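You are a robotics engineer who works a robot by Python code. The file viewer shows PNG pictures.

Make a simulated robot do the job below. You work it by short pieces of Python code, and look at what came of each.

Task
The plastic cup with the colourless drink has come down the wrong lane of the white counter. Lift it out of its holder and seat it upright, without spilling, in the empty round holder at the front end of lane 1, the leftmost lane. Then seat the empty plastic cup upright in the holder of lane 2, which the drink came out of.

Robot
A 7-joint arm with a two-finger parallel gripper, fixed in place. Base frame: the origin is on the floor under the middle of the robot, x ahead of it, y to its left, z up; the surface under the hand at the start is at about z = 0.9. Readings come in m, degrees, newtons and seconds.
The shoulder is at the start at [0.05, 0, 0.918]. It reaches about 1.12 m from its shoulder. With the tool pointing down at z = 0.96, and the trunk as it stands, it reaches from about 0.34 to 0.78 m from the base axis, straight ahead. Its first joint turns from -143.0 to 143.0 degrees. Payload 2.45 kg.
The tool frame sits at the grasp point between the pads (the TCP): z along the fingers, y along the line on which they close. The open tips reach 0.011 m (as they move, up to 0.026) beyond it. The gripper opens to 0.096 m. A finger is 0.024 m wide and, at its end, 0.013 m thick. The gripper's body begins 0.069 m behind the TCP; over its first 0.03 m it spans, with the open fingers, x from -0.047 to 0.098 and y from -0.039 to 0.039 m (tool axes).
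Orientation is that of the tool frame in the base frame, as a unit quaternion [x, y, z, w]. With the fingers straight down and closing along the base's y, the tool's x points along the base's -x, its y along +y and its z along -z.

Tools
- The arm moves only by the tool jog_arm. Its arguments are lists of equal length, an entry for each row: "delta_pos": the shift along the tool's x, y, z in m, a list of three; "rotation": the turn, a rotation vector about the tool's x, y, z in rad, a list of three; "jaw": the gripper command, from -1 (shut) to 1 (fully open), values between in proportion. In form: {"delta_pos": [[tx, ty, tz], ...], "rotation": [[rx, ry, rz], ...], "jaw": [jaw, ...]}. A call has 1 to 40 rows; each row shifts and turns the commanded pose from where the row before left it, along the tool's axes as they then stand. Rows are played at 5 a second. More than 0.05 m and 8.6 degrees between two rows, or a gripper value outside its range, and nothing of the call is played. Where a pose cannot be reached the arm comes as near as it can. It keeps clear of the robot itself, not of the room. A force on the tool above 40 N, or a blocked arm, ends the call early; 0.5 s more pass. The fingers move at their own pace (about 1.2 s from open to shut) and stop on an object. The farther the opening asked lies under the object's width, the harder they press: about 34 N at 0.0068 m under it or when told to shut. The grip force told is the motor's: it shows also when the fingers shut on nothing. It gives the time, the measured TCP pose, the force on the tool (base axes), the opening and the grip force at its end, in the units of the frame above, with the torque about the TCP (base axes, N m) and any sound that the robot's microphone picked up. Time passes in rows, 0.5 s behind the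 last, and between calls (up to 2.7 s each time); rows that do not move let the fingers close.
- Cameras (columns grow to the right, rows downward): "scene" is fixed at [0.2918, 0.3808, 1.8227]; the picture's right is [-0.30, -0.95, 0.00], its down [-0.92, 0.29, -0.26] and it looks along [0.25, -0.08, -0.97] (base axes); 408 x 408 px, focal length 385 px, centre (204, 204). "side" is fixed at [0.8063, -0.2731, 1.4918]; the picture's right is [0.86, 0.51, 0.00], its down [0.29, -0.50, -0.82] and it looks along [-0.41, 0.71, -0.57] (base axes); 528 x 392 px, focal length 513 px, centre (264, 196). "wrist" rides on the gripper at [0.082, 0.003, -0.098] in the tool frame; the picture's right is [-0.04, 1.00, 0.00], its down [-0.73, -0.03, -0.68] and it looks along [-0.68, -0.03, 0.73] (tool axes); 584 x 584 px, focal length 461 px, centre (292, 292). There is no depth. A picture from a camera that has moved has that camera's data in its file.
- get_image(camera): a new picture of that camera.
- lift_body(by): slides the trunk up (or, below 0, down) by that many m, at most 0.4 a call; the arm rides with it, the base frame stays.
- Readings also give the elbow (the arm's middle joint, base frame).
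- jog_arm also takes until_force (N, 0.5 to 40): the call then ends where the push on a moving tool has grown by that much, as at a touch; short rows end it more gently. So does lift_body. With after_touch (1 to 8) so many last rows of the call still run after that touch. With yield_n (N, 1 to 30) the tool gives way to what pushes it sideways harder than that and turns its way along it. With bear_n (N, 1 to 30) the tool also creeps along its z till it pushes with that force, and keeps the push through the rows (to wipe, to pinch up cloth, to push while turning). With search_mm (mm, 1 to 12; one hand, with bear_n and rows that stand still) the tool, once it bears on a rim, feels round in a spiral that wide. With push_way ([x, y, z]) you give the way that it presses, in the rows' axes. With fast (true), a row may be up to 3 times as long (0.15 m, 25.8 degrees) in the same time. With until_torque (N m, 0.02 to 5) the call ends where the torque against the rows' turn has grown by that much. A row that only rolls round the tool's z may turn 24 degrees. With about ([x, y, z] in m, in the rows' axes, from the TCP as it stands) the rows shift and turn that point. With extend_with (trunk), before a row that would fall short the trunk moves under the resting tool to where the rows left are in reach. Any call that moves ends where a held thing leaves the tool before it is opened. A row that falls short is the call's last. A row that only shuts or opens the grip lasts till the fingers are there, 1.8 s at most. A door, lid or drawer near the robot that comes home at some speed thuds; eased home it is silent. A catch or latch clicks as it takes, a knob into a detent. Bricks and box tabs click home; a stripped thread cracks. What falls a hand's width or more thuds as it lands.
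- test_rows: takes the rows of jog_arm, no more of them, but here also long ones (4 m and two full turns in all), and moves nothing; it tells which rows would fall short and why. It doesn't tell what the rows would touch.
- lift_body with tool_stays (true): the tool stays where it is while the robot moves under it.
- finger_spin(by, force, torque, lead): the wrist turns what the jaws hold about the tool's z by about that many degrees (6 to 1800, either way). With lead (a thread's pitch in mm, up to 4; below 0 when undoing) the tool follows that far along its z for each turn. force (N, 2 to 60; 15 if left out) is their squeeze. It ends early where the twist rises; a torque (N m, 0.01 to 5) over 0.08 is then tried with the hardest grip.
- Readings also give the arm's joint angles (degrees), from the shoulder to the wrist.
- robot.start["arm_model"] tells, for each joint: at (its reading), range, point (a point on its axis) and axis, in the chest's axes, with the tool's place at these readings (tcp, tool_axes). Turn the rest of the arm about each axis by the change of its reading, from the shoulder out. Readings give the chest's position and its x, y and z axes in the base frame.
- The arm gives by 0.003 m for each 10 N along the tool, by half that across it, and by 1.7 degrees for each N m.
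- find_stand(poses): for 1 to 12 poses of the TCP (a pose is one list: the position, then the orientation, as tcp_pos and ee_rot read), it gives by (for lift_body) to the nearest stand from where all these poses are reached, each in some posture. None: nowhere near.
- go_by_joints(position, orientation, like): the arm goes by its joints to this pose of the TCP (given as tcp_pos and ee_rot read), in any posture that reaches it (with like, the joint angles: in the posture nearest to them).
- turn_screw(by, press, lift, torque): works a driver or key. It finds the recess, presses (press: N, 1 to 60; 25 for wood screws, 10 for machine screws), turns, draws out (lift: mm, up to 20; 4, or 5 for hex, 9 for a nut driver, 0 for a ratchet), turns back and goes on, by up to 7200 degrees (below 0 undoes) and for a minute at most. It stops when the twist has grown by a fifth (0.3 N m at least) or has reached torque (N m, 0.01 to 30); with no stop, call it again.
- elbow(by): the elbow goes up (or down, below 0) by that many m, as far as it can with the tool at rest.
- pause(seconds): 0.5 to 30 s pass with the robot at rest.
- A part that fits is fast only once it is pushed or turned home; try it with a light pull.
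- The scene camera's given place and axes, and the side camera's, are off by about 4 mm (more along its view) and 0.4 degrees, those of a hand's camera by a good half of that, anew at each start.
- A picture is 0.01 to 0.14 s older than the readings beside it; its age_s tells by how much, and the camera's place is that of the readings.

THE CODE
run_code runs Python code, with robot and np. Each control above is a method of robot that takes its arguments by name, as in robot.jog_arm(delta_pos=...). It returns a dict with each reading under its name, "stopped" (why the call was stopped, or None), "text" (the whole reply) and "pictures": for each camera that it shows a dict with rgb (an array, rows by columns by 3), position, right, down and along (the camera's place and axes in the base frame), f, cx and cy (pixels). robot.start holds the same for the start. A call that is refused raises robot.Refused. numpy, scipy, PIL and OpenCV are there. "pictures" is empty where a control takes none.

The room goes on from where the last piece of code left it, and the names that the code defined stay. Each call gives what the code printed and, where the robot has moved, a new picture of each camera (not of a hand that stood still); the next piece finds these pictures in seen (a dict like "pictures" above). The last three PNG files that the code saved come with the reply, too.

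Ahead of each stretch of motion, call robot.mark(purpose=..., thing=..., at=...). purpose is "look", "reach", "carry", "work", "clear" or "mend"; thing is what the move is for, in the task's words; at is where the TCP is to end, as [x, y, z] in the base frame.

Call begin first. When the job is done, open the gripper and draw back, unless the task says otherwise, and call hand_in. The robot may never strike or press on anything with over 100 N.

Request:
begin()

```text
The code runs in /workdir/runs/start0.
t: 0.0
tcp_pos: [0.4827, 0.0175, 1.1955]
ee_rot: [0.001, 1.0, 0.0, 0.0]
contact_force: [0.5, 0.1, -0.3]
wrist_torque: [-0.02, -0.01, 0.03]
finger_gap: 0.0958
gripper_force: 0.0
joint angles: [11.1, 3.3, -8.6, 18.0, 17.0, 32.5, -5.8]
elbow: [0.2537, 0.0421, 1.478]
trunk travel left (down, up): [-0.578, 0.062]
chest position: [-0.0006, 0.0014, 1.0042]
chest axes: [[1.0, -0.0002, 0.0], [0.0002, 1.0, -0.0001], [0.0, 0.0001, 1.0]]
at 0 s; pictures: scene, wrist, side
```

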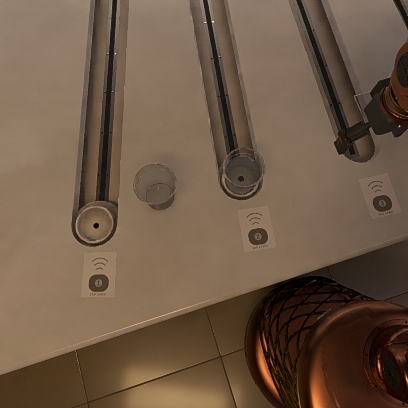

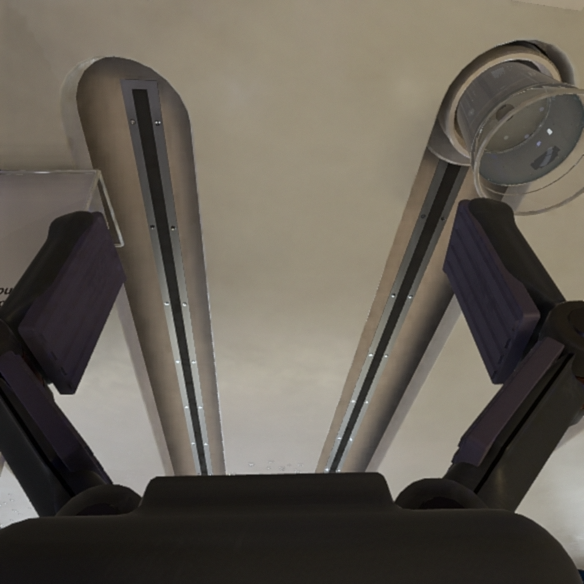

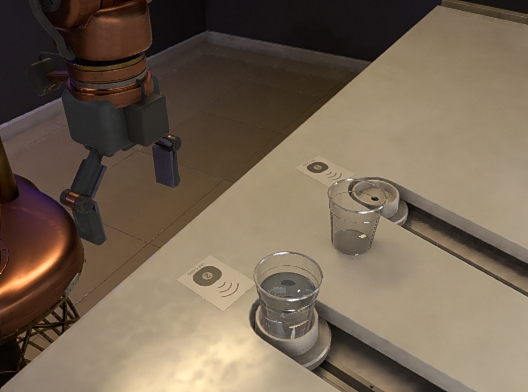

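```python
from PIL import Image
import cv2, pickle
print(robot.start.keys())
print(robot.start['arm_model'])
P0=robot.start['pictures']
for k,v in P0.items():
    print(k,{a:b for a,b in v.items() if a!='rgb'})
def crop(p,box,s,name):
    im=Image.fromarray(np.asarray(p['rgb']).astype(np.uint8)).crop(box)
    im=im.resize((im.width*s,im.height*s),Image.BICUBIC); im.save(name)
crop(P0['scene'],(60,130,290,270),5,'a.png')
crop(P0['side'],(230,160,430,380),5,'b.png')
crop(P0['wrist'],(410,20,584,230),5,'c.png')
```

```text
dict_keys(['stopped', 'text', 't', 'tcp_pos', 'ee_rot', 'contact_force', 'wrist_torque', 'finger_gap', 'gripper_force', 'joint angles', 'elbow', 'trunk travel left (down, up)', 'chest position', 'chest axes', 'pictures', 'arm_model'])
{'at': [11.12, 3.28, -8.58, 18.0, 17.04, 32.46, -5.85], 'range': [[-141.0, 141.0], [-24.0, 37.0], [-36.0, 36.0], [-17.0, 37.0], [-164.0, 164.0], [-39.0, 39.0], [-172.0, 172.0]], 'point': [[0.05, -0.0001, -0.0849], [0.0617, -0.0024, 0.1389], [0.0869, 0.0032, 0.2755], [0.2525, 0.0408, 0.4748], [0.3213, 0.0337, 0.4838], [0.4823, 0.0172, 0.4033], [0.4823, 0.0172, 0.3433]], 'axis': [[0.0, 0.0001, -1.0], [0.5788, 2.9436, 0.0003], [1.9336, -0.3802, -0.3416], [0.5396, 3.7891, -1.1625], [0.9866, -0.1011, 0.1283], [0.306, 2.9844, -0.0002], [-0.0001, 0.0, -1.0]], 'slides': [False, False, False, False, False, False, False], 'tcp': [0.4823, 0.0172, 0.1917], 'tool_axes': [[-1.0, 0.0001, 0.0001], [0.0001, 1.0, 0.0], [-0.0001, 0.0, -1.0]]}
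scene {'position': array([0.2918, 0.3808, 1.8227]), 'right': array([-0.3035, -0.9528,  0.    ]), 'down': array([-0.9199,  0.293 , -0.2607]), 'along': array([ 0.2484, -0.0791, -0.9654]), 'f': 384.7, 'cx': 204.0, 'cy': 204.0, 'age_s': 0.028}
wrist {'position': array([0.4011, 0.0209, 1.2938]), 'right': array([0.0412, 0.9992, 0.0011]), 'down': array([ 0.7327, -0.031 ,  0.6798]), 'along': array([ 0.6792, -0.0272, -0.7334]), 'f': 461.2, 'cx': 292.0, 'cy': 292.0, 'age_s': 0.027}
side {'position': array([ 0.8063, -0.2731,  1.4918]), 'right': array([0.8622, 0.5066, 0.    ]), 'down': array([ 0.291 , -0.4952, -0.8186]), 'along': array([-0.4147,  0.7058, -0.5744]), 'f': 513.1, 'cx': 264.0, 'cy': 196.0, 'age_s': 0.042}
at 0 s; pictures: a.png, b.png, c.png
```

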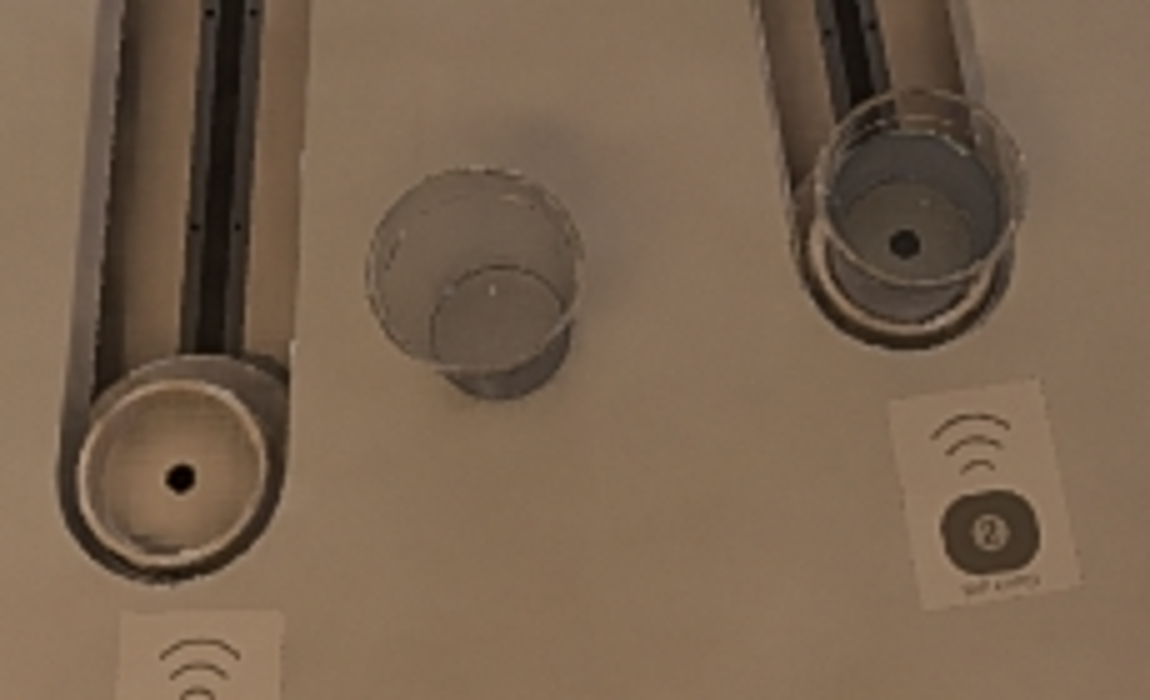

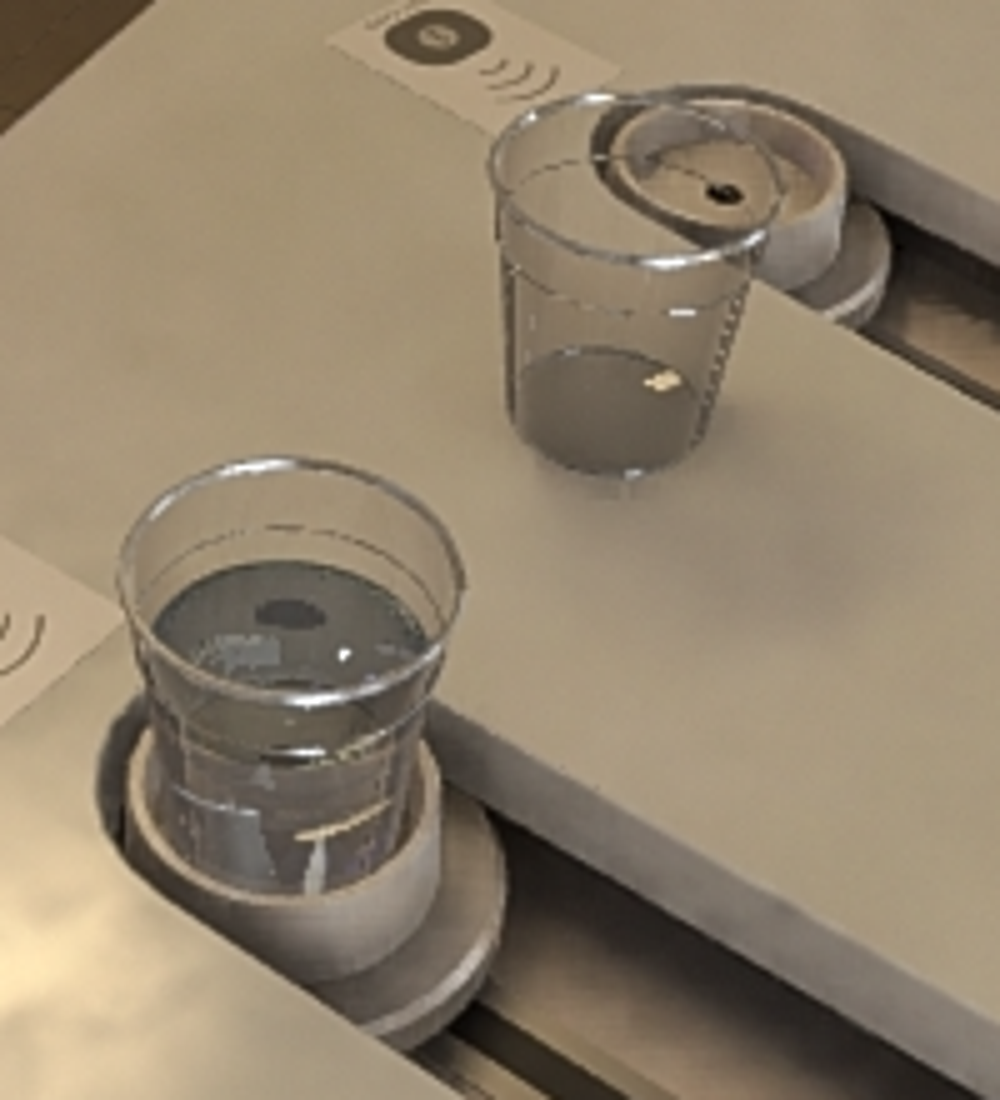

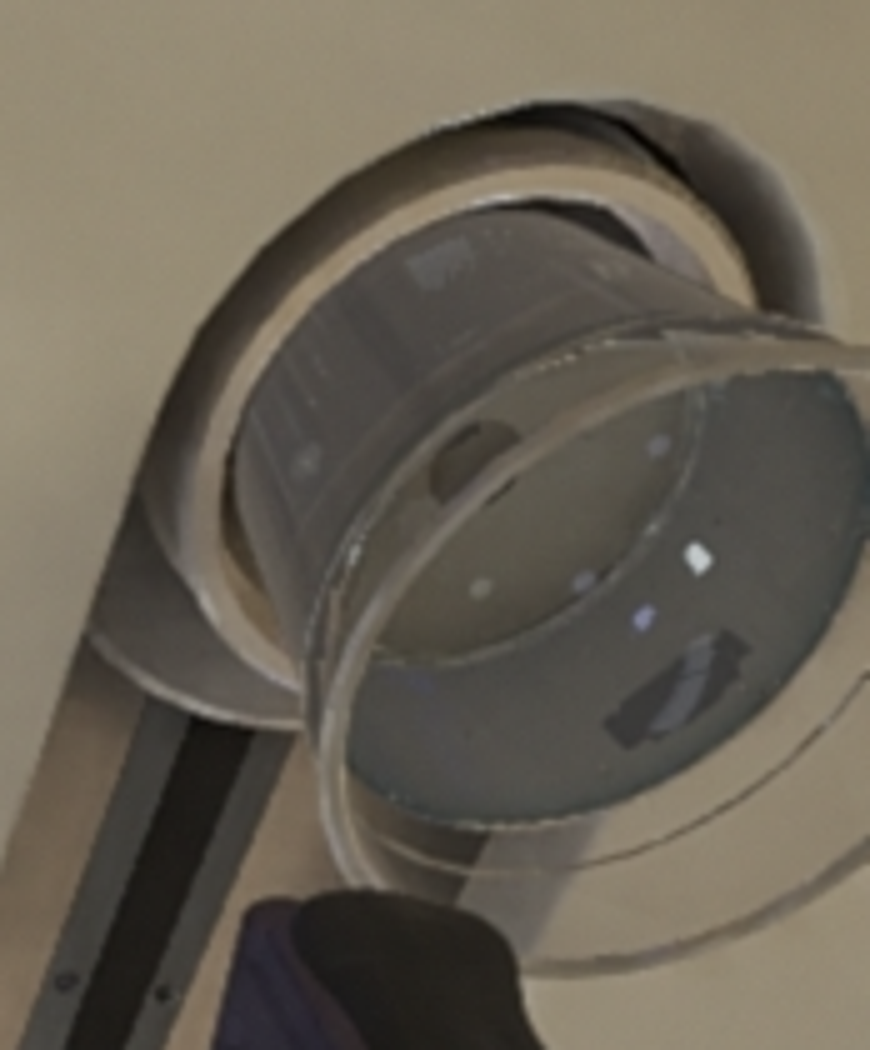

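```python
from scipy.optimize import least_squares
from scipy.spatial.transform import Rotation as Rot
def ray(p,u,v):
    d=np.array(p['along'])+np.array(p['right'])*(u-p['cx'])/p['f']+np.array(p['down'])*(v-p['cy'])/p['f']
    return np.array(p['position']),d/np.linalg.norm(d)
def proj(p,X):
    X=np.atleast_2d(X)-np.array(p['position'])
    z=X@np.array(p['along'])
    return np.stack([p['cx']+p['f']*(X@np.array(p['right']))/z,p['cy']+p['f']*(X@np.array(p['down']))/z],1)
def onz(p,u,v,z):
    o,d=ray(p,u,v); return o+d*(z-o[2])/d[2]
def tri(obs):
    A=np.zeros((3,3));b=np.zeros(3)
    for p,u,v in obs:
        o,d=ray(p,u,v);M=np.eye(3)-np.outer(d,d);A+=M;b+=M@o
    X=np.linalg.solve(A,b)
    return X,[np.round(proj(p,X)[0]-[u,v],1) for p,u,v in obs]
S,D,W=P0['scene'],P0['side'],P0['wrist']
a=lambda x,y:(60+x/5,130+y/5)
b=lambda x,y:(230+x/5,160+y/5)
c=lambda x,y:(410+x/5,20+y/5)
print('hole1',tri([(S,*a(180,478)),(D,*b(723,193))]))
print('lab2',tri([(S,*a(990,532)),(D,207,275.5)]))
print('lab1',tri([(S,98.8,283.5),(D,*b(437,37))]))
def circ(cx,cy,z,r,n=360):
    t=np.linspace(0,2*np.pi,n,endpoint=False)
    return np.stack([cx+r*np.cos(t),cy+r*np.sin(t),np.full(n,z)],1)
def fitc(obs,x0):
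    def res(x):
        out=[]
        for p,pts in obs:
            for u,v in pts:
                X=onz(p,u,v,x[2]); 
                # pixel distance, signed
                q=proj(p,circ(*x,n=1440)); d=np.min(np.linalg.norm(q-[u,v],axis=1))
                out.append(d*np.sign(np.hypot(X[0]-x[0],X[1]-x[1])-x[3]))
        return np.array(out)
    r=least_squares(res,x0,diff_step=1e-3)
    return r.x.round(4),np.round(r.fun,1)
print('drink rim',fitc([(S,[a(*q) for q in [(920,90),(1026,185),(920,284),(817,190),(848,117),(995,117),(990,260),(848,258)]]),
 (D,[b(*q) for q in [(120,580),(280,463),(463,585),(310,702),(165,500),(400,497),(420,668),(180,667)]]),
 (W,[c(*q) for q in [(330,780),(400,580),(560,435),(800,352),(600,970),(800,895)]])],[.5,.2,1.0,.045]))
print('empty rim',fitc([(S,[a(*q) for q in [(475,168),(583,265),(475,370),(368,270),(398,198),(552,198),(552,338),(398,340)]]),
 (D,[b(*q) for q in [(492,165),(610,97),(782,200),(670,263),(540,232),(525,117),(730,125),(760,240)]])],[.5,.4,1.0,.045]))
print('empty base',fitc([(S,[a(*q) for q in [(500,266),(572,330),(500,400),(431,332)]]),
 (D,[b(*q) for q in [(517,405),(600,348),(703,418),(615,476)]])],[.5,.4,.9,.03]))
print('holder1 rim outer',fitc([(S,[a(*q) for q in [(175,380),(270,470),(172,566),(78,475)]]),
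 (D,[b(*q) for q in [(610,155),(715,99),(846,180),(810,130)]])],[.45,.5,.9,.04]))
print('holder2 rim outer',fitc([(S,[a(*q) for q in [(805,255),(900,336),(835,310),(975,305)]]),
 (D,[b(*q) for q in [(128,790),(290,905),(440,790),(180,872),(400,865)]]),
 (W,[c(*q) for q in [(190,520),(260,320),(400,205),(560,165),(700,215),(755,300),(240,660)]])],[.5,.2,.9,.04]))
```

```text
hole1 (array([0.56494753, 0.57884333, 0.88310186]), [array([-0.9, -0.9]), array([-1.5,  0.4])])
lab2 (array([0.41325966, 0.20688989, 0.90242471]), [array([-0.8, -0.5]), array([-1.4,  0.1])])
lab1 (array([0.42272328, 0.60171811, 0.90119896]), [array([-1.2, -1. ]), array([-1.7,  0.4])])
drink rim (array([0.5656, 0.1987, 0.9822, 0.0481]), array([-0.2,  1.6,  0.2, -1.1, -1.1,  1.3,  0.8, -0.1, -1.7,  1. ,  2.2,
       -0.9, -0.4,  1.3,  1. , -2.5,  0.7,  0.4, -0.4,  0.5, -0.5, -1.7]))
empty rim (array([ 0.5845,  0.4054,  1.0032, -0.048 ]), array([1.3, 1.3, 1. , 1.2, 1.2, 0.3, 1.7, 0.3, 1.5, 0.4, 1.1, 0.4, 1.3,
       0.1, 0.9, 1.3]))
empty base (array([0.585 , 0.4059, 0.9021, 0.0341]), array([-1.1,  2.1,  1.8, -1.1, -2.3,  0.7,  0.7,  0. ]))
holder1 rim outer (array([ 0.5655,  0.578 ,  0.8985, -0.0473]), array([1.5, 1.2, 1.1, 1.3, 1.4, 0.6, 1.2, 0.5]))
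holder2 rim outer (array([0.5657, 0.1979, 0.8972, 0.0473]), array([ 0.5,  0.6,  0.5,  0.9, -2.3, -2. ,  1.9, -2.9, -0.6,  0.2,  1.8,
        1.3,  0.5, -0.7, -0.8,  0.3]))
at 0 s; pictures: none, as the robot has not moved
```

```python
def view(p,box,s,name,circles=(),pts=(),gain=None,grid=10):
    im=np.asarray(p['rgb']).astype(np.uint8)[box[1]:box[3],box[0]:box[2]]
    im=cv2.resize(im,None,fx=s,fy=s,interpolation=cv2.INTER_CUBIC).astype(float)
    lo,hi=np.percentile(im,[0.5,99.7]); im=np.clip((im-lo)/(hi-lo)*255,0,255).astype(np.uint8).copy()
    for cc in circles:
        q=(proj(p,circ(*cc,n=60))-box[:2])*s
        for u,v in q: cv2.circle(im,(int(round(u)),int(round(v))),1,(0,255,0),-1)
    for X in pts:
        u,v=(proj(p,X)[0]-box[:2])*s; cv2.drawMarker(im,(int(u),int(v)),(255,0,0),cv2.MARKER_CROSS,10)
    Image.fromarray(im).save(name)
view(D,(240,240,340,380),9,'a.png')
view(D,(315,165,415,265),11,'b.png')
view(D,(50,120,200,260),7,'c.png',pts=[[0.4827,0.0175+s*0.048,1.1955-dz] for s in(-1,1) for dz in (0,0.011)])
```

```text
at 0 s; pictures: a.png, b.png, c.png
```

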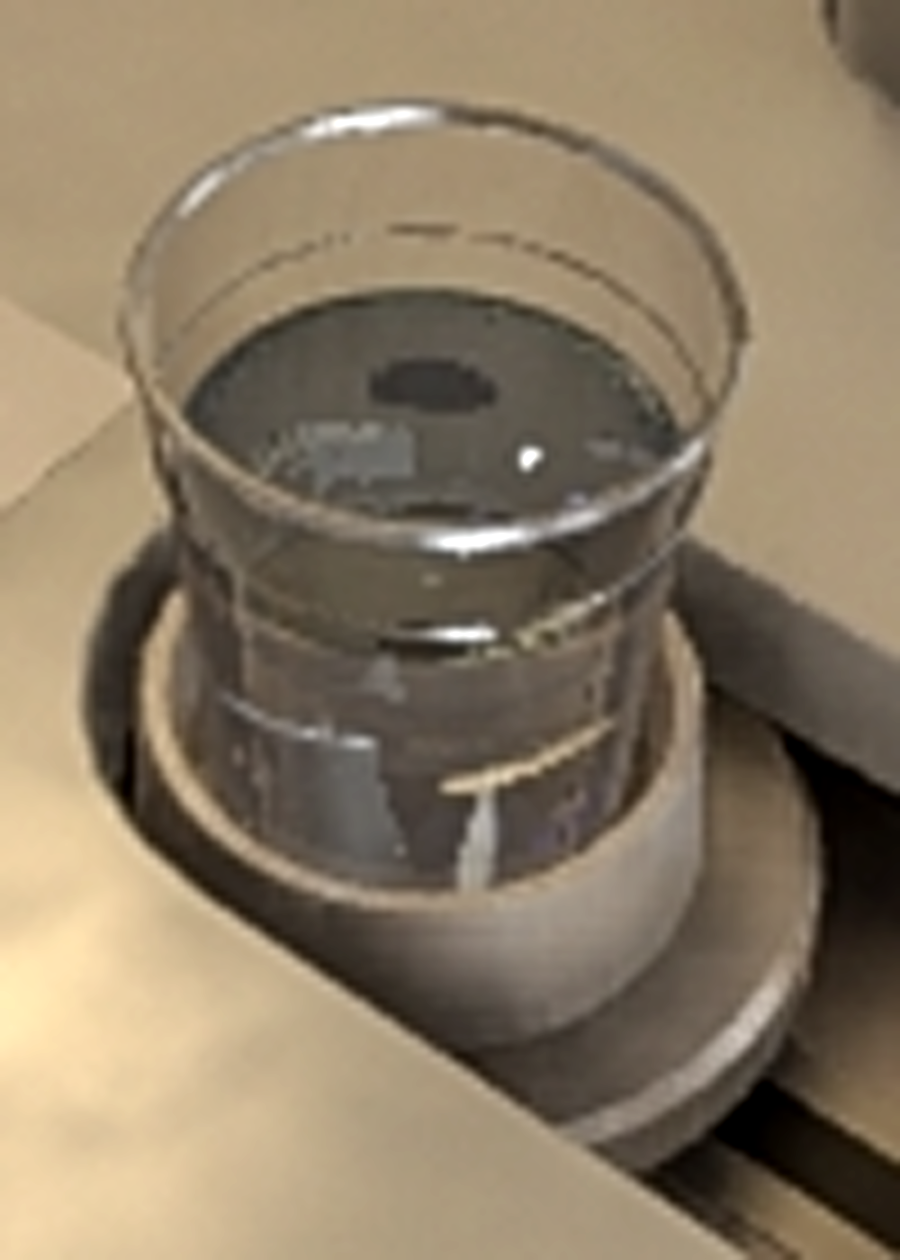

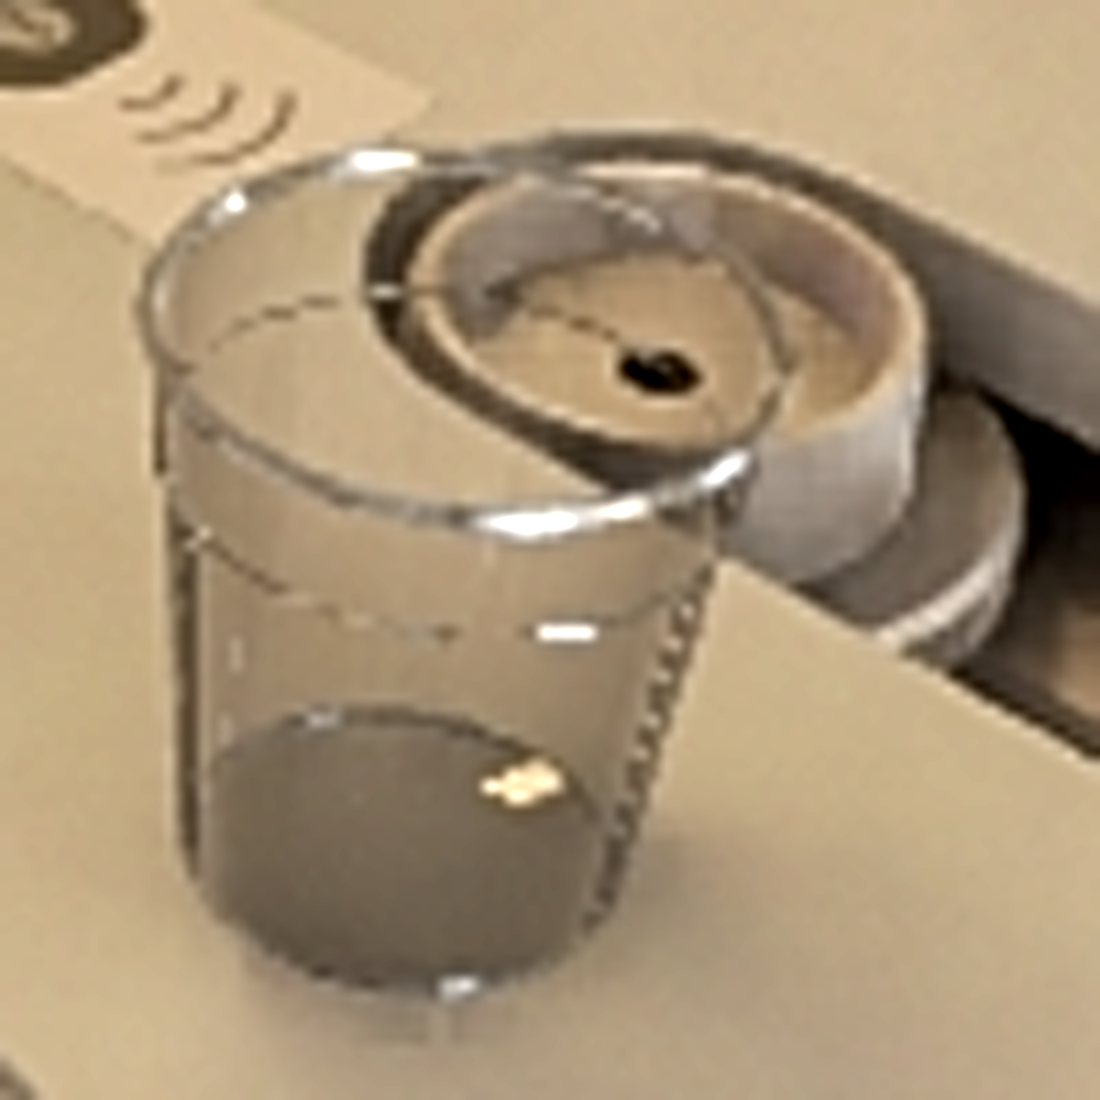

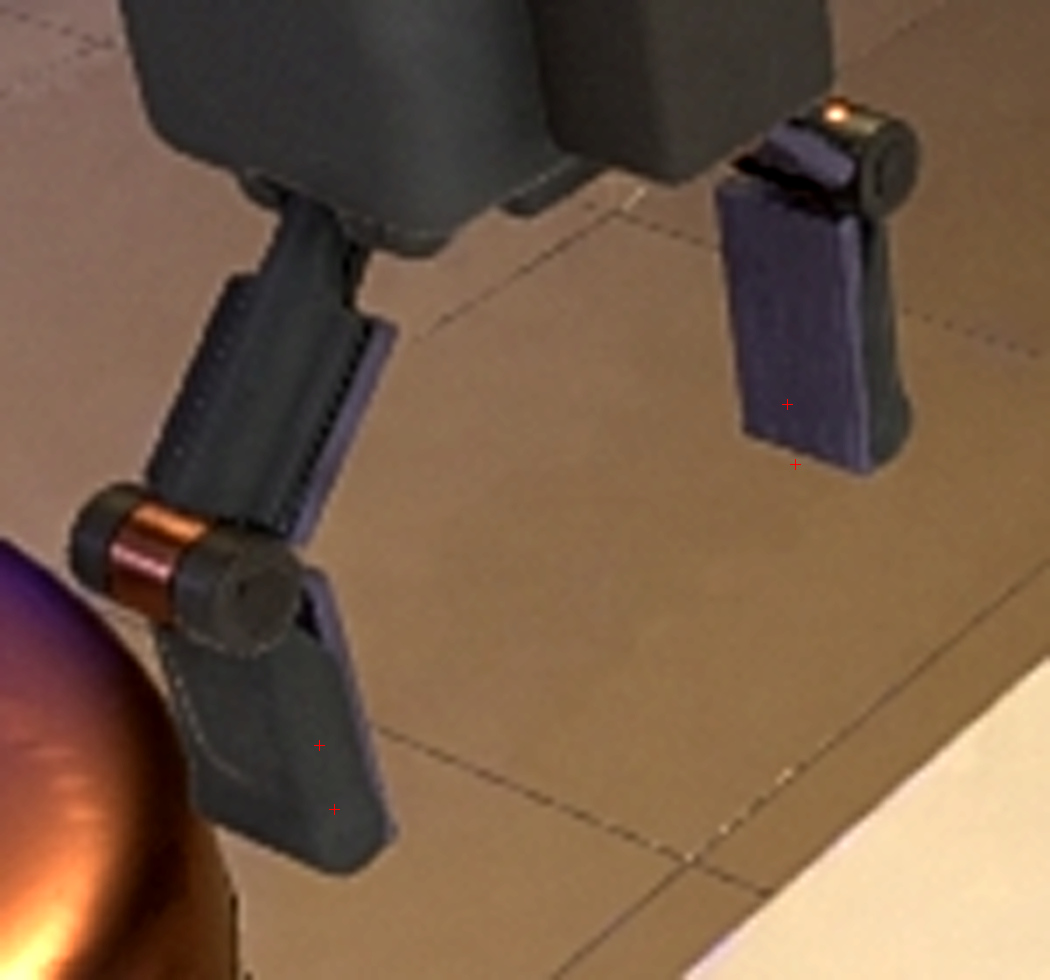

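```python
def T_of(r): 
    return np.array(r['tcp_pos']),Rot.from_quat(r['ee_rot'])
p0,R0=T_of(robot.start)
fp=[p0+R0.apply([sx*0.012,sy*0.0479,z]) for sx in(-1,1) for sy in(-1,1) for z in (0.011,-0.03)]
view(W,(0,40,240,420),4,'a.png',pts=fp)
view(W,(344,30,584,410),4,'b.png',pts=fp)
view(S,(190,70,408,270),5,'c.png',pts=fp)
```

```text
at 0 s; pictures: a.png, b.png, c.png
```

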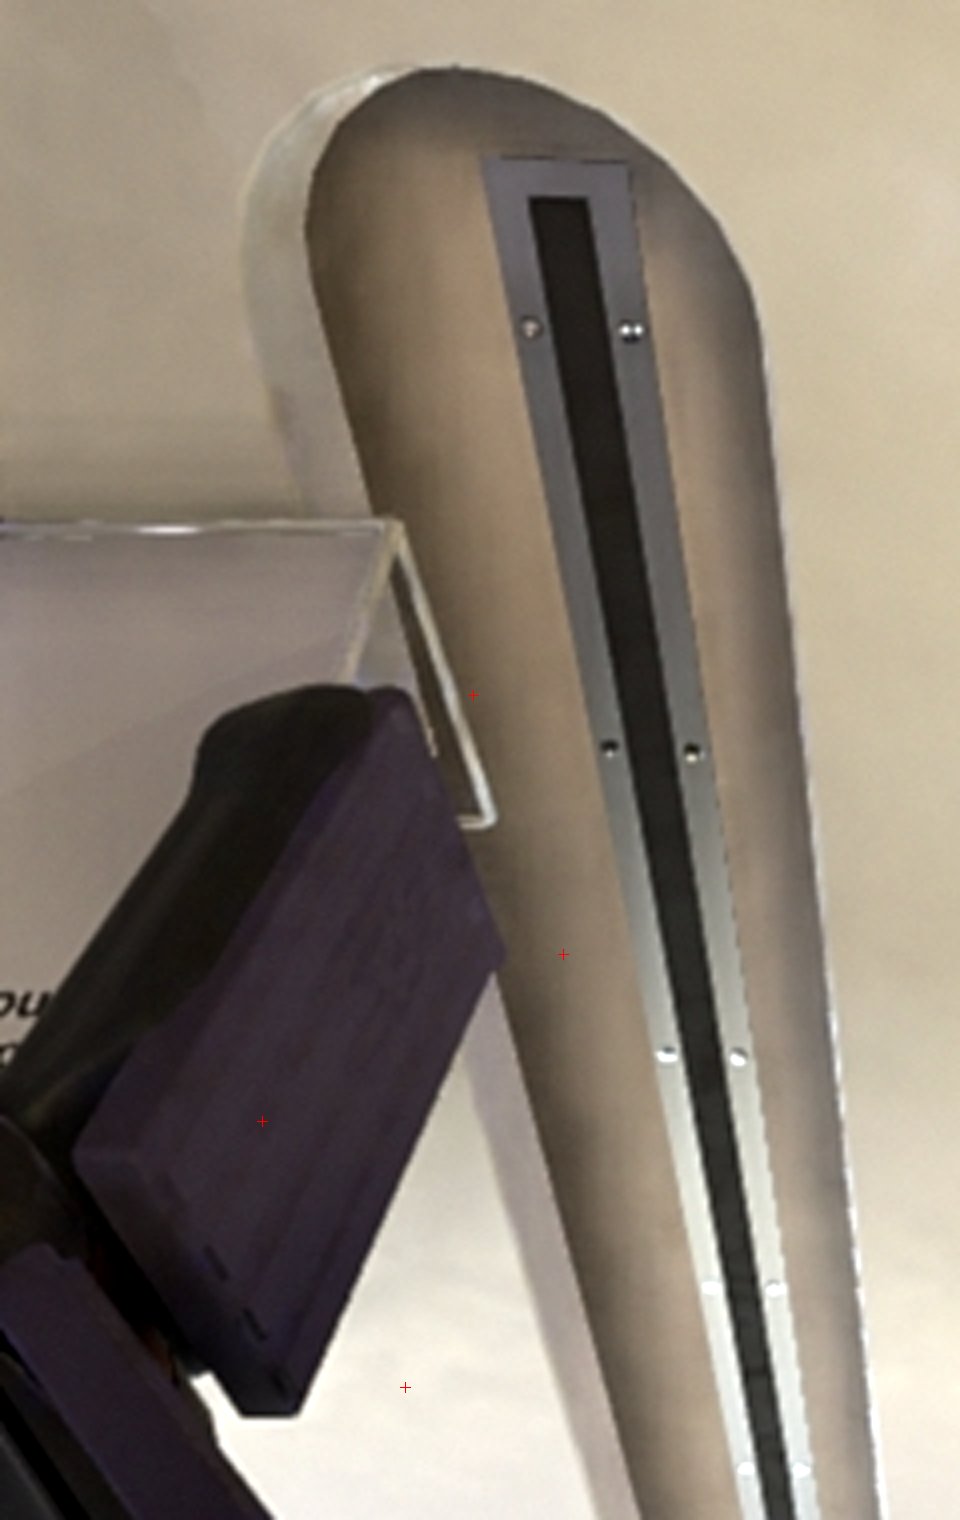

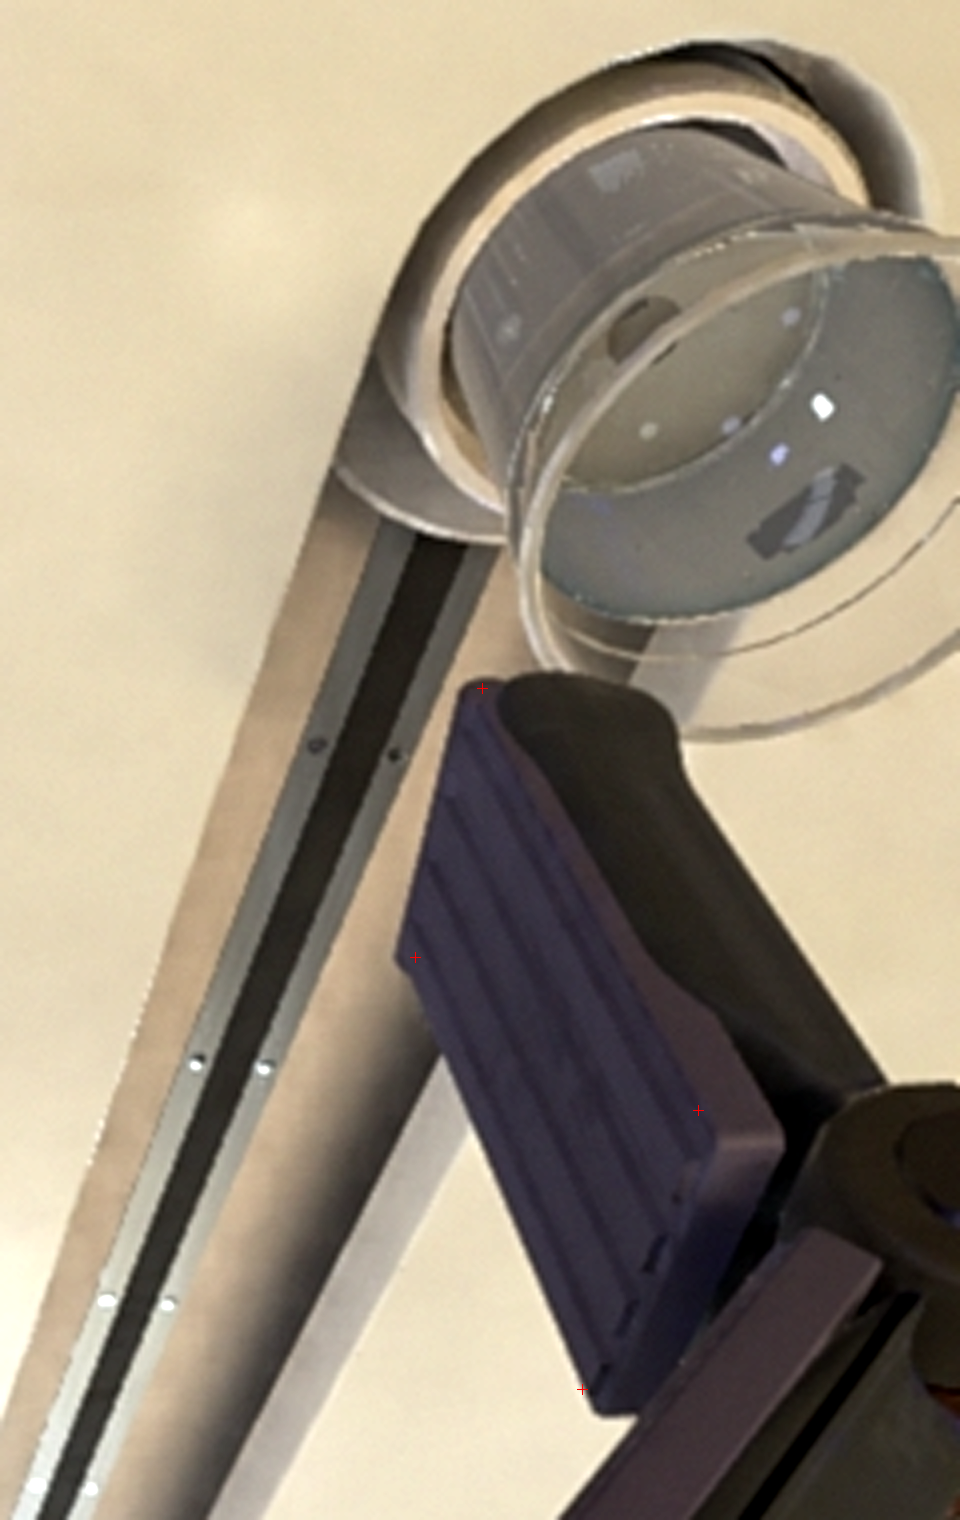

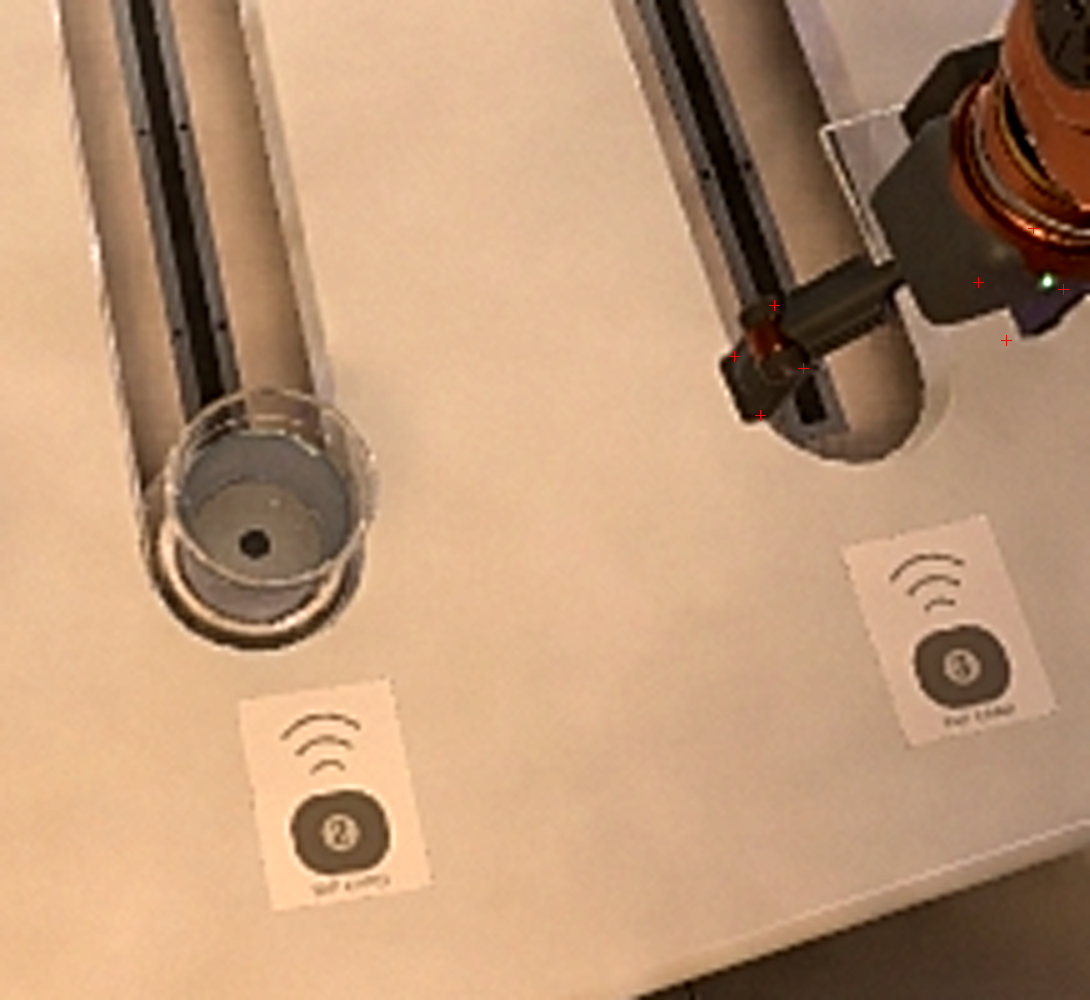

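```python
da=lambda x,y:(240+x/9,240+y/9)
db=lambda x,y:(315+x/11,165+y/11)
dc=lambda x,y:(50+x/7,120+y/7)
wa=lambda x,y:(x/4,40+y/4)
wb=lambda x,y:(344+x/4,30+y/4)
sc=lambda x,y:(190+x/5,70+y/5)
def corr(p,e):
    # e in the camera's own axes
    M=np.stack([p['right'],p['down'],p['along']],1); M=Rot.from_matrix(M).as_matrix()
    M2=M@Rot.from_rotvec(e[3:]).as_matrix()
    q=dict(p); q['position']=np.array(p['position'])+M@e[:3]; q['right'],q['down'],q['along']=M2.T
    return q
IM={'S':('scene',S),'D':('side',D),'W':('wrist',W)}
PT={ 'hole1':[('S',a(180,478)),('D',db(658,372))],
 'hole2':[('S',sc(255,543)),('W',wb(645,332))],
 'lab2':[('S',sc(340,832)),('D',(207.3,275.8))],
 'lab2c':[('S',sc(239,701)),('D',da(140,392))],
 'lab1':[('S',(98.9,283.7)),('D',b(437,37))],
 'lab1c':[('S',a(120,611)),('D',db(435,100))],
 's2a':[('S',sc(222,325)),('W',wb(317,745))],'s2b':[('S',sc(180,332)),('W',wb(396,754))],
 's2c':[('S',sc(184,126)),('W',wb(197,1062))],'s2d':[('S',sc(143,131)),('W',wb(265,1067))],
 's3a':[('S',sc(746,165)),('W',wa(610,748))],'s3b':[('S',sc(706,174)),('W',wa(693,753))],
 'sign':[('S',sc(822,130)),('W',wa(493,823))],
 'f++':[('W',wb(465,686)),('D',dc(743,432))],'f-+':[('W',wb(396,960)),('D',dc(862,472))],
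 'f+-':[('W',wa(412,697))],'f--':[('W',wa(506,960)),('D',dc(398,832))]}
CI={'drim':[('S',[sc(*q) for q in [(272,389),(374,482),(272,583),(168,490)]]+[a(*q) for q in [(848,119),(993,119),(990,260),(848,258)]]),
   ('D',[da(*q) for q in [(133,320),(200,195),(370,118),(470,118),(600,155),(700,240),(740,330),(690,457),(590,518),(470,541),(330,522),(220,470)]]),
   ('W',[wb(*q) for q in [(527,570),(545,480),(600,400),(680,328),(780,272),(900,245),(720,736),(850,705),(940,645),(545,655)]])],
 'erim':[('S',[a(*q) for q in [(475,170),(581,265),(475,369),(370,270),(399,199),(551,199),(552,338),(399,339)]]),
   ('D',[db(*q) for q in [(150,305),(232,203),(385,160),(530,170),(650,218),(735,280),(783,370),(725,470),(620,510),(525,523),(350,497),(220,435)]])],
 'ebase':[('S',[a(*q) for q in [(500,266),(572,330),(500,400),(431,332)]]),('D',[db(*q) for q in [(370,708),(520,745),(230,750),(400,995),(290,970),(530,968)]])],
 'estep':[('D',[db(*q) for q in [(240,325),(320,300),(385,293),(530,312),(600,330),(197,540),(260,580),(330,610),(440,635),(565,632),(650,605)]])],
 'dstep':[('D',[da(*q) for q in [(220,295),(320,243),(425,230),(520,242),(600,278),(690,360),(445,636),(560,615)]]),('W',[wb(*q) for q in [(600,652),(700,660),(800,632),(880,585),(950,510)]])],
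 'liq':[('D',[da(*q) for q in [(190,405),(280,320),(420,288),(560,322),(660,400)]]),('W',[wb(*q) for q in [(570,600),(660,622),(780,595),(880,525),(945,420)]])],
 'h1':[('S',[a(*q) for q in [(175,380),(270,470),(172,566),(78,475)]]),('D',[db(*q) for q in [(408,280),(470,200),(630,163),(780,195),(880,260),(925,345),(480,385),(600,442)]])],
 'h2':[('S',[sc(*q) for q in [(154,545),(252,634),(185,608),(325,603)]]),
   ('D',[da(*q) for q in [(140,690),(180,795),(280,872),(440,912),(600,865),(703,700)]]),
   ('W',[wb(*q) for q in [(410,380),(440,265),(530,160),(620,108),(710,90),(800,115),(865,200),(450,480)]])],
 'h2in':[('D',[da(*q) for q in [(163,690),(200,778),(290,853),(440,889),(580,850),(677,700)]]),('W',[wb(*q) for q in [(442,370),(470,265),(545,178),(630,132),(710,118),(780,135),(838,200),(470,460)]])]}
C0={'drim':[.5656,.1987,.982,.048],'erim':[.5845,.4054,1.003,.048],'ebase':[.585,.406,.902,.034],'estep':[.585,.406,.98,.043],'dstep':[.5656,.1987,.96,.043],'liq':[.5656,.1987,.95,.041],'h1':[.5655,.578,.8985,.047],'h2':[.5657,.198,.897,.047],'h2in':[.5657,.198,.897,.043]}
def cres(p,x,pts):
    q=proj(p,circ(*x,n=180)); pts=np.array(pts)
    i=np.argmin(((q[None]-pts[:,None])**2).sum(2),1)
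    t=q[(i+1)%180]-q[i-1]; t/=np.linalg.norm(t,axis=1)[:,None]
    d=pts-q[i]; return d[:,0]*t[:,1]-d[:,1]*t[:,0]
pn=[k for k in PT if k[0]!='f']; cn=list(CI)
def unpack(x):
    E={k:x[6*i:6*i+6] for i,k in enumerate(['scene','side','wrist'])}; o=18
    Pp={k:x[o+3*i:o+3*i+3] for i,k in enumerate(pn)}; o+=3*len(pn)
    Cc={k:x[o+4*i:o+4*i+4] for i,k in enumerate(cn)}; o+=4*len(cn)
    F=x[o:o+3]
    for k in PT:
        if k[0]=='f': Pp[k]=p0+R0.apply([F[0]*(1 if k[1]=='+' else -1),F[1]*(1 if k[2]=='+' else -1),F[2]])
    return E,Pp,Cc,F
def res(x,show=False):
    E,Pp,Cc,F=unpack(x); cams={k:corr(p,E[n]) for k,(n,p) in IM.items()}; r=[]
    for k,ob in PT.items():
        for ck,uv in ob:
            d=proj(cams[ck],Pp[k])[0]-uv; r+=list(d/(1.0 if k[0]=='f' else .5))
            if show: print(k,ck,d.round(1),end='; ')
    for k,ob in CI.items():
        for ck,pts in ob:
            d=cres(cams[ck],Cc[k],pts); r+=list(d/.7)
            if show: print('\n',k,ck,d.round(1),end='')
    for k,s in (('scene',1),('side',1),('wrist',.6)):
        r+=list(E[k]/(s*np.array([.003,.003,.005,.005,.005,.005])))
    r+=list((F-[.012,.048,.011])/[.001,.001,.001])
    for u,v in (('erim','ebase'),('erim','estep'),('drim','dstep'),('drim','liq'),('h2','h2in')): r+=list((Cc[u][:2]-Cc[v][:2])/.0003)
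    r+=list((Cc['h1'][:2]-Pp['hole1'][:2])/.0003)+list((Cc['h2'][:2]-Pp['hole2'][:2])/.0005)
    r+=[(Cc['h1'][2]-Cc['h2'][2])/.0003,(Cc['h2in'][2]-Cc['h2'][2])/.0003,(Cc['h1'][3]-Cc['h2'][3])/.0002,(Pp['hole1'][2]-Pp['hole2'][2])/.0005]
    r+=[(Pp[k][2]-Pp['lab2'][2])/.0003 for k in('lab1','lab1c','lab2c')]+[(Pp[k][2]-Pp['s2a'][2])/.0003 for k in('s2b','s2c','s2d','s3a','s3b')]
    return np.array(r)
x0=np.concatenate([np.zeros(18)]+[tri([(IM[ck][1],*uv) for ck,uv in PT[k]])[0] for k in pn]+[C0[k] for k in cn]+[[.012,.048,.011]])
sol=least_squares(res,x0,x_scale=0.001,loss='soft_l1',f_scale=2)
E,Pp,Cc,F=unpack(sol.x); res(sol.x,True); print()
for d in (E,Pp,Cc):
    for k,v in d.items(): print(k,v.round(4))
print(F)
```

```text
hole1 S [-0.6 -1.1]; hole1 D [ 0.2 -5.6]; hole2 S [-0.8  0.3]; hole2 W [-1.  -0.5]; lab2 S [0.2 0. ]; lab2 D [ 0.1 -0.1]; lab2c S [ 0.1 -0.1]; lab2c D [ 0.  -0.2]; lab1 S [-0.1 -0.1]; lab1 D [-0.1  0.1]; lab1c S [0.3 0.6]; lab1c D [0.5 0.2]; s2a S [-0.2  0.4]; s2a W [-0.1  0.1]; s2b S [-0.2  0.2]; s2b W [-0.1  0. ]; s2c S [-0.  -0.1]; s2c W [ 0.  -0.1]; s2d S [0.1 0.1]; s2d W [0. 0.]; s3a S [0.4 0.2]; s3a W [0.1 0.1]; s3b S [ 0.2 -0. ]; s3b W [0.1 0. ]; sign S [-0.  0.]; sign W [-0.  0.]; f++ W [-0.3  0.4]; f++ D [-0.  -0.3]; f-+ W [ 0.3 -0. ]; f-+ D [0.5 0.4]; f+- W [-0.5 -0.2]; f-- W [ 0.6 -0.3]; f-- D [ 0.3 -0.3]; 
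 drim S [-0.2 -0.5 -0.2  0.2  0.5 -0.3 -0.4 -0.7]
 drim D [-0.1  0.4 -0.3 -0.2 -0.1  0.4 -0.2 -0.4 -0.2  0.   0.4  0.2]
 drim W [ 0.3 -0.7  0.2  0.7  0.3 -0.4 -0.1 -0.4  1.  -0. ]
 erim S [ 0.1 -0.   0.2  0.  -0.5  0.3 -0.3  0.3]
 erim D [ 0.2  0.1 -0.3 -0.4  0.3  0.4 -0.3 -0.4  0.  -0.1  0.2  0.1]
 ebase S [ 0.3 -0.1 -0.1  0. ]
 ebase D [-0.3 -0.2  0.3 -0.2 -0.4  0.6]
 estep D [-0.1 -0.   0.   0.3 -0.2 -0.4  0.1  0.2  0.  -0.   0.1]
 dstep D [ 0.  -0.2 -0.1 -0.2  0.2 -0.1 -0.1  0.1]
 dstep W [-0.2  0.4  0.2 -0.3  0.1]
 liq D [-0.   0.   0.   0.5  0. ]
 liq W [-0.1  0.4 -0.1 -0.5  0.1]
 h1 S [ 0.1  0.4  0.2 -0.4]
 h1 D [ 0.4  0.2 -0.4 -0.1  0.3 -0.3  0.9  0.3]
 h2 S [-1.1 -0.  -0.4 -0. ]
 h2 D [-0.1  0.4  0.8  0.2  0.5  0.1]
 h2 W [-1.  -0.8 -0.3 -0.3 -0.3  0.6  0.7 -0.1]
 h2in D [-0.9 -0.   0.1 -0.2 -0.2 -0.5]
 h2in W [ 0.8  0.  -0.1  0.1 -0.1 -0.1  0.   0.4]
scene [-0.0023 -0.0012  0.0016 -0.0005 -0.0026  0.0047]
side [-0.0002  0.0008  0.0008 -0.0008 -0.0013 -0.0007]
wrist [ 0.0023 -0.0003  0.0018 -0.0016  0.0035  0.0005]
hole1 [0.5653 0.5796 0.8953]
hole2 [0.5669 0.2016 0.896 ]
lab2 [0.4136 0.2093 0.8984]
lab2c [0.491  0.2344 0.8984]
lab1 [0.4232 0.605  0.8984]
lab1c [0.5048 0.6208 0.8984]
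s2a [0.7076 0.165  0.8421]
s2b [0.7115 0.1884 0.8421]
s2c [0.8326 0.1442 0.8421]
s2d [0.8362 0.1675 0.8421]
s3a [ 0.7093 -0.1513  0.8421]
s3b [ 0.7119 -0.1273  0.8421]
sign [ 0.6925 -0.166   0.8995]
f++ [0.4708 0.0662 1.1848]
f-+ [0.4948 0.0661 1.1848]
f+- [ 0.4706 -0.0311  1.1848]
f-- [ 0.4946 -0.0312  1.1848]
drim [0.5668 0.2007 0.9811 0.0475]
erim [0.5843 0.4074 1.0007 0.0473]
ebase [0.5842 0.4074 0.8994 0.0351]
estep [0.5843 0.4074 0.9775 0.0447]
dstep [0.5667 0.2007 0.9581 0.0448]
liq [0.5668 0.2007 0.9487 0.041 ]
h1 [0.5654 0.5797 0.896  0.0472]
h2 [0.5666 0.201  0.8959 0.0472]
h2in [0.5665 0.2011 0.8959 0.0421]
[0.01201082 0.04864483 0.01066207]
at 0 s; pictures: none, as the robot has not moved
```

```python
PT['hole2']=[('S',sc(255,543))]
x1=sol.x.copy(); x1[20]=.88; x1[23]=.88
sol=least_squares(res,x1,x_scale=0.001,loss='soft_l1',f_scale=2)
E,Pp,Cc,F=unpack(sol.x); print(np.abs(res(sol.x)).max())
for d in (E,Pp,Cc):
    for k,v in d.items(): print(k,v.round(4))
Sc,Dc,Wc=corr(S,E['scene']),corr(D,E['side']),corr(W,E['wrist'])
def silr(p,u,v,cxy):
    o,d=ray(p,u,v); t=((np.array(cxy)-o[:2])@d[:2])/(d[:2]@d[:2]); X=o+t*d
    return round(X[2],4),round(np.linalg.norm(X[:2]-cxy),4)
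print('empty',[silr(Dc,*db(*q),Cc['erim'][:2]) for q in [(140,305),(152,400),(153,470),(170,540),(174,700),(178,850),(793,380),(745,500),(712,580),(668,740),(615,910)]])
print('drink',[silr(Dc,*da(*q),Cc['drim'][:2]) for q in [(120,330),(150,450),(172,530),(188,620),(210,730),(752,330),(712,470),(675,560),(660,640),(635,760)]])
print('drink W',[silr(Wc,*wb(*q),Cc['drim'][:2]) for q in [(455,390),(480,450),(750,150),(820,190)]])
view(Dc,(240,165,420,380),6,'a.png',circles=list(Cc.values()))
view(Wc,(420,20,584,230),6,'b.png',circles=[Cc[k] for k in('drim','dstep','liq','h2','h2in')]+[[*Cc['drim'][:2],.88,.035]],pts=[Pp['hole2']])
print('edge',[onz(Sc,u,v,.9).round(3) for u,v in [(0,374),(200,306),(408,236)]])
```

```text
3.6802563099904546
scene [-0.0025 -0.0011  0.0014 -0.0006 -0.0025  0.0042]
side [-0.0003  0.0008  0.0008 -0.0009 -0.0011 -0.0005]
wrist [ 0.0022 -0.0004  0.002  -0.0018  0.0039  0.0006]
hole1 [0.5659 0.581  0.8817]
hole2 [0.5669 0.2004 0.8818]
lab2 [0.4135 0.2094 0.8982]
lab2c [0.491  0.2345 0.8982]
lab1 [0.4231 0.6051 0.8982]
lab1c [0.5046 0.621  0.8983]
s2a [0.7075 0.165  0.8423]
s2b [0.7114 0.1884 0.8423]
s2c [0.8325 0.1443 0.8423]
s2d [0.8361 0.1676 0.8423]
s3a [ 0.7093 -0.151   0.8423]
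s3b [ 0.7119 -0.1271  0.8423]
sign [ 0.6924 -0.1657  0.8998]
f++ [0.4708 0.0661 1.1849]
f-+ [0.4948 0.066  1.1849]
f+- [ 0.4706 -0.031   1.1849]
f-- [ 0.4946 -0.0311  1.1849]
drim [0.5668 0.2007 0.9812 0.0474]
erim [0.5842 0.4076 1.0005 0.0473]
ebase [0.5842 0.4076 0.8991 0.0351]
estep [0.5842 0.4076 0.9773 0.0447]
dstep [0.5668 0.2007 0.9581 0.0448]
liq [0.5668 0.2007 0.9487 0.041 ]
h1 [0.5658 0.581  0.8958 0.0471]
h2 [0.5666 0.2007 0.8958 0.0471]
h2in [0.5665 0.201  0.8959 0.042 ]
empty [(np.float64(1.0009), np.float64(0.0484)), (np.float64(0.9833), np.float64(0.0453)), (np.float64(0.9699), np.float64(0.0442)), (np.float64(0.9566), np.float64(0.0406)), (np.float64(0.9248), np.float64(0.0376)), (np.float64(0.8938), np.float64(0.0346)), (np.float64(1.0019), np.float64(0.0493)), (np.float64(0.9786), np.float64(0.0453)), (np.float64(0.9626), np.float64(0.0424)), (np.float64(0.9303), np.float64(0.0397)), (np.float64(0.8941), np.float64(0.0357))]
drink [(np.float64(0.98), np.float64(0.0496)), (np.float64(0.953), np.float64(0.0451)), (np.float64(0.9343), np.float64(0.0417)), (np.float64(0.9129), np.float64(0.0392)), (np.float64(0.8857), np.float64(0.0356)), (np.float64(0.9861), np.float64(0.0493)), (np.float64(0.9544), np.float64(0.045)), (np.float64(0.9328), np.float64(0.0404)), (np.float64(0.9136), np.float64(0.039)), (np.float64(0.8837), np.float64(0.0364))]
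drink W [(np.float64(0.8725), np.float64(0.0359)), (np.float64(0.9015), np.float64(0.0382)), (np.float64(0.8801), np.float64(0.037)), (np.float64(0.9116), np.float64(0.0393))]
edge [array([0.298, 0.861, 0.9  ]), array([0.301, 0.393, 0.9  ]), array([ 0.303, -0.136,  0.9  ])]
at 0 s; pictures: a.png, b.png
```

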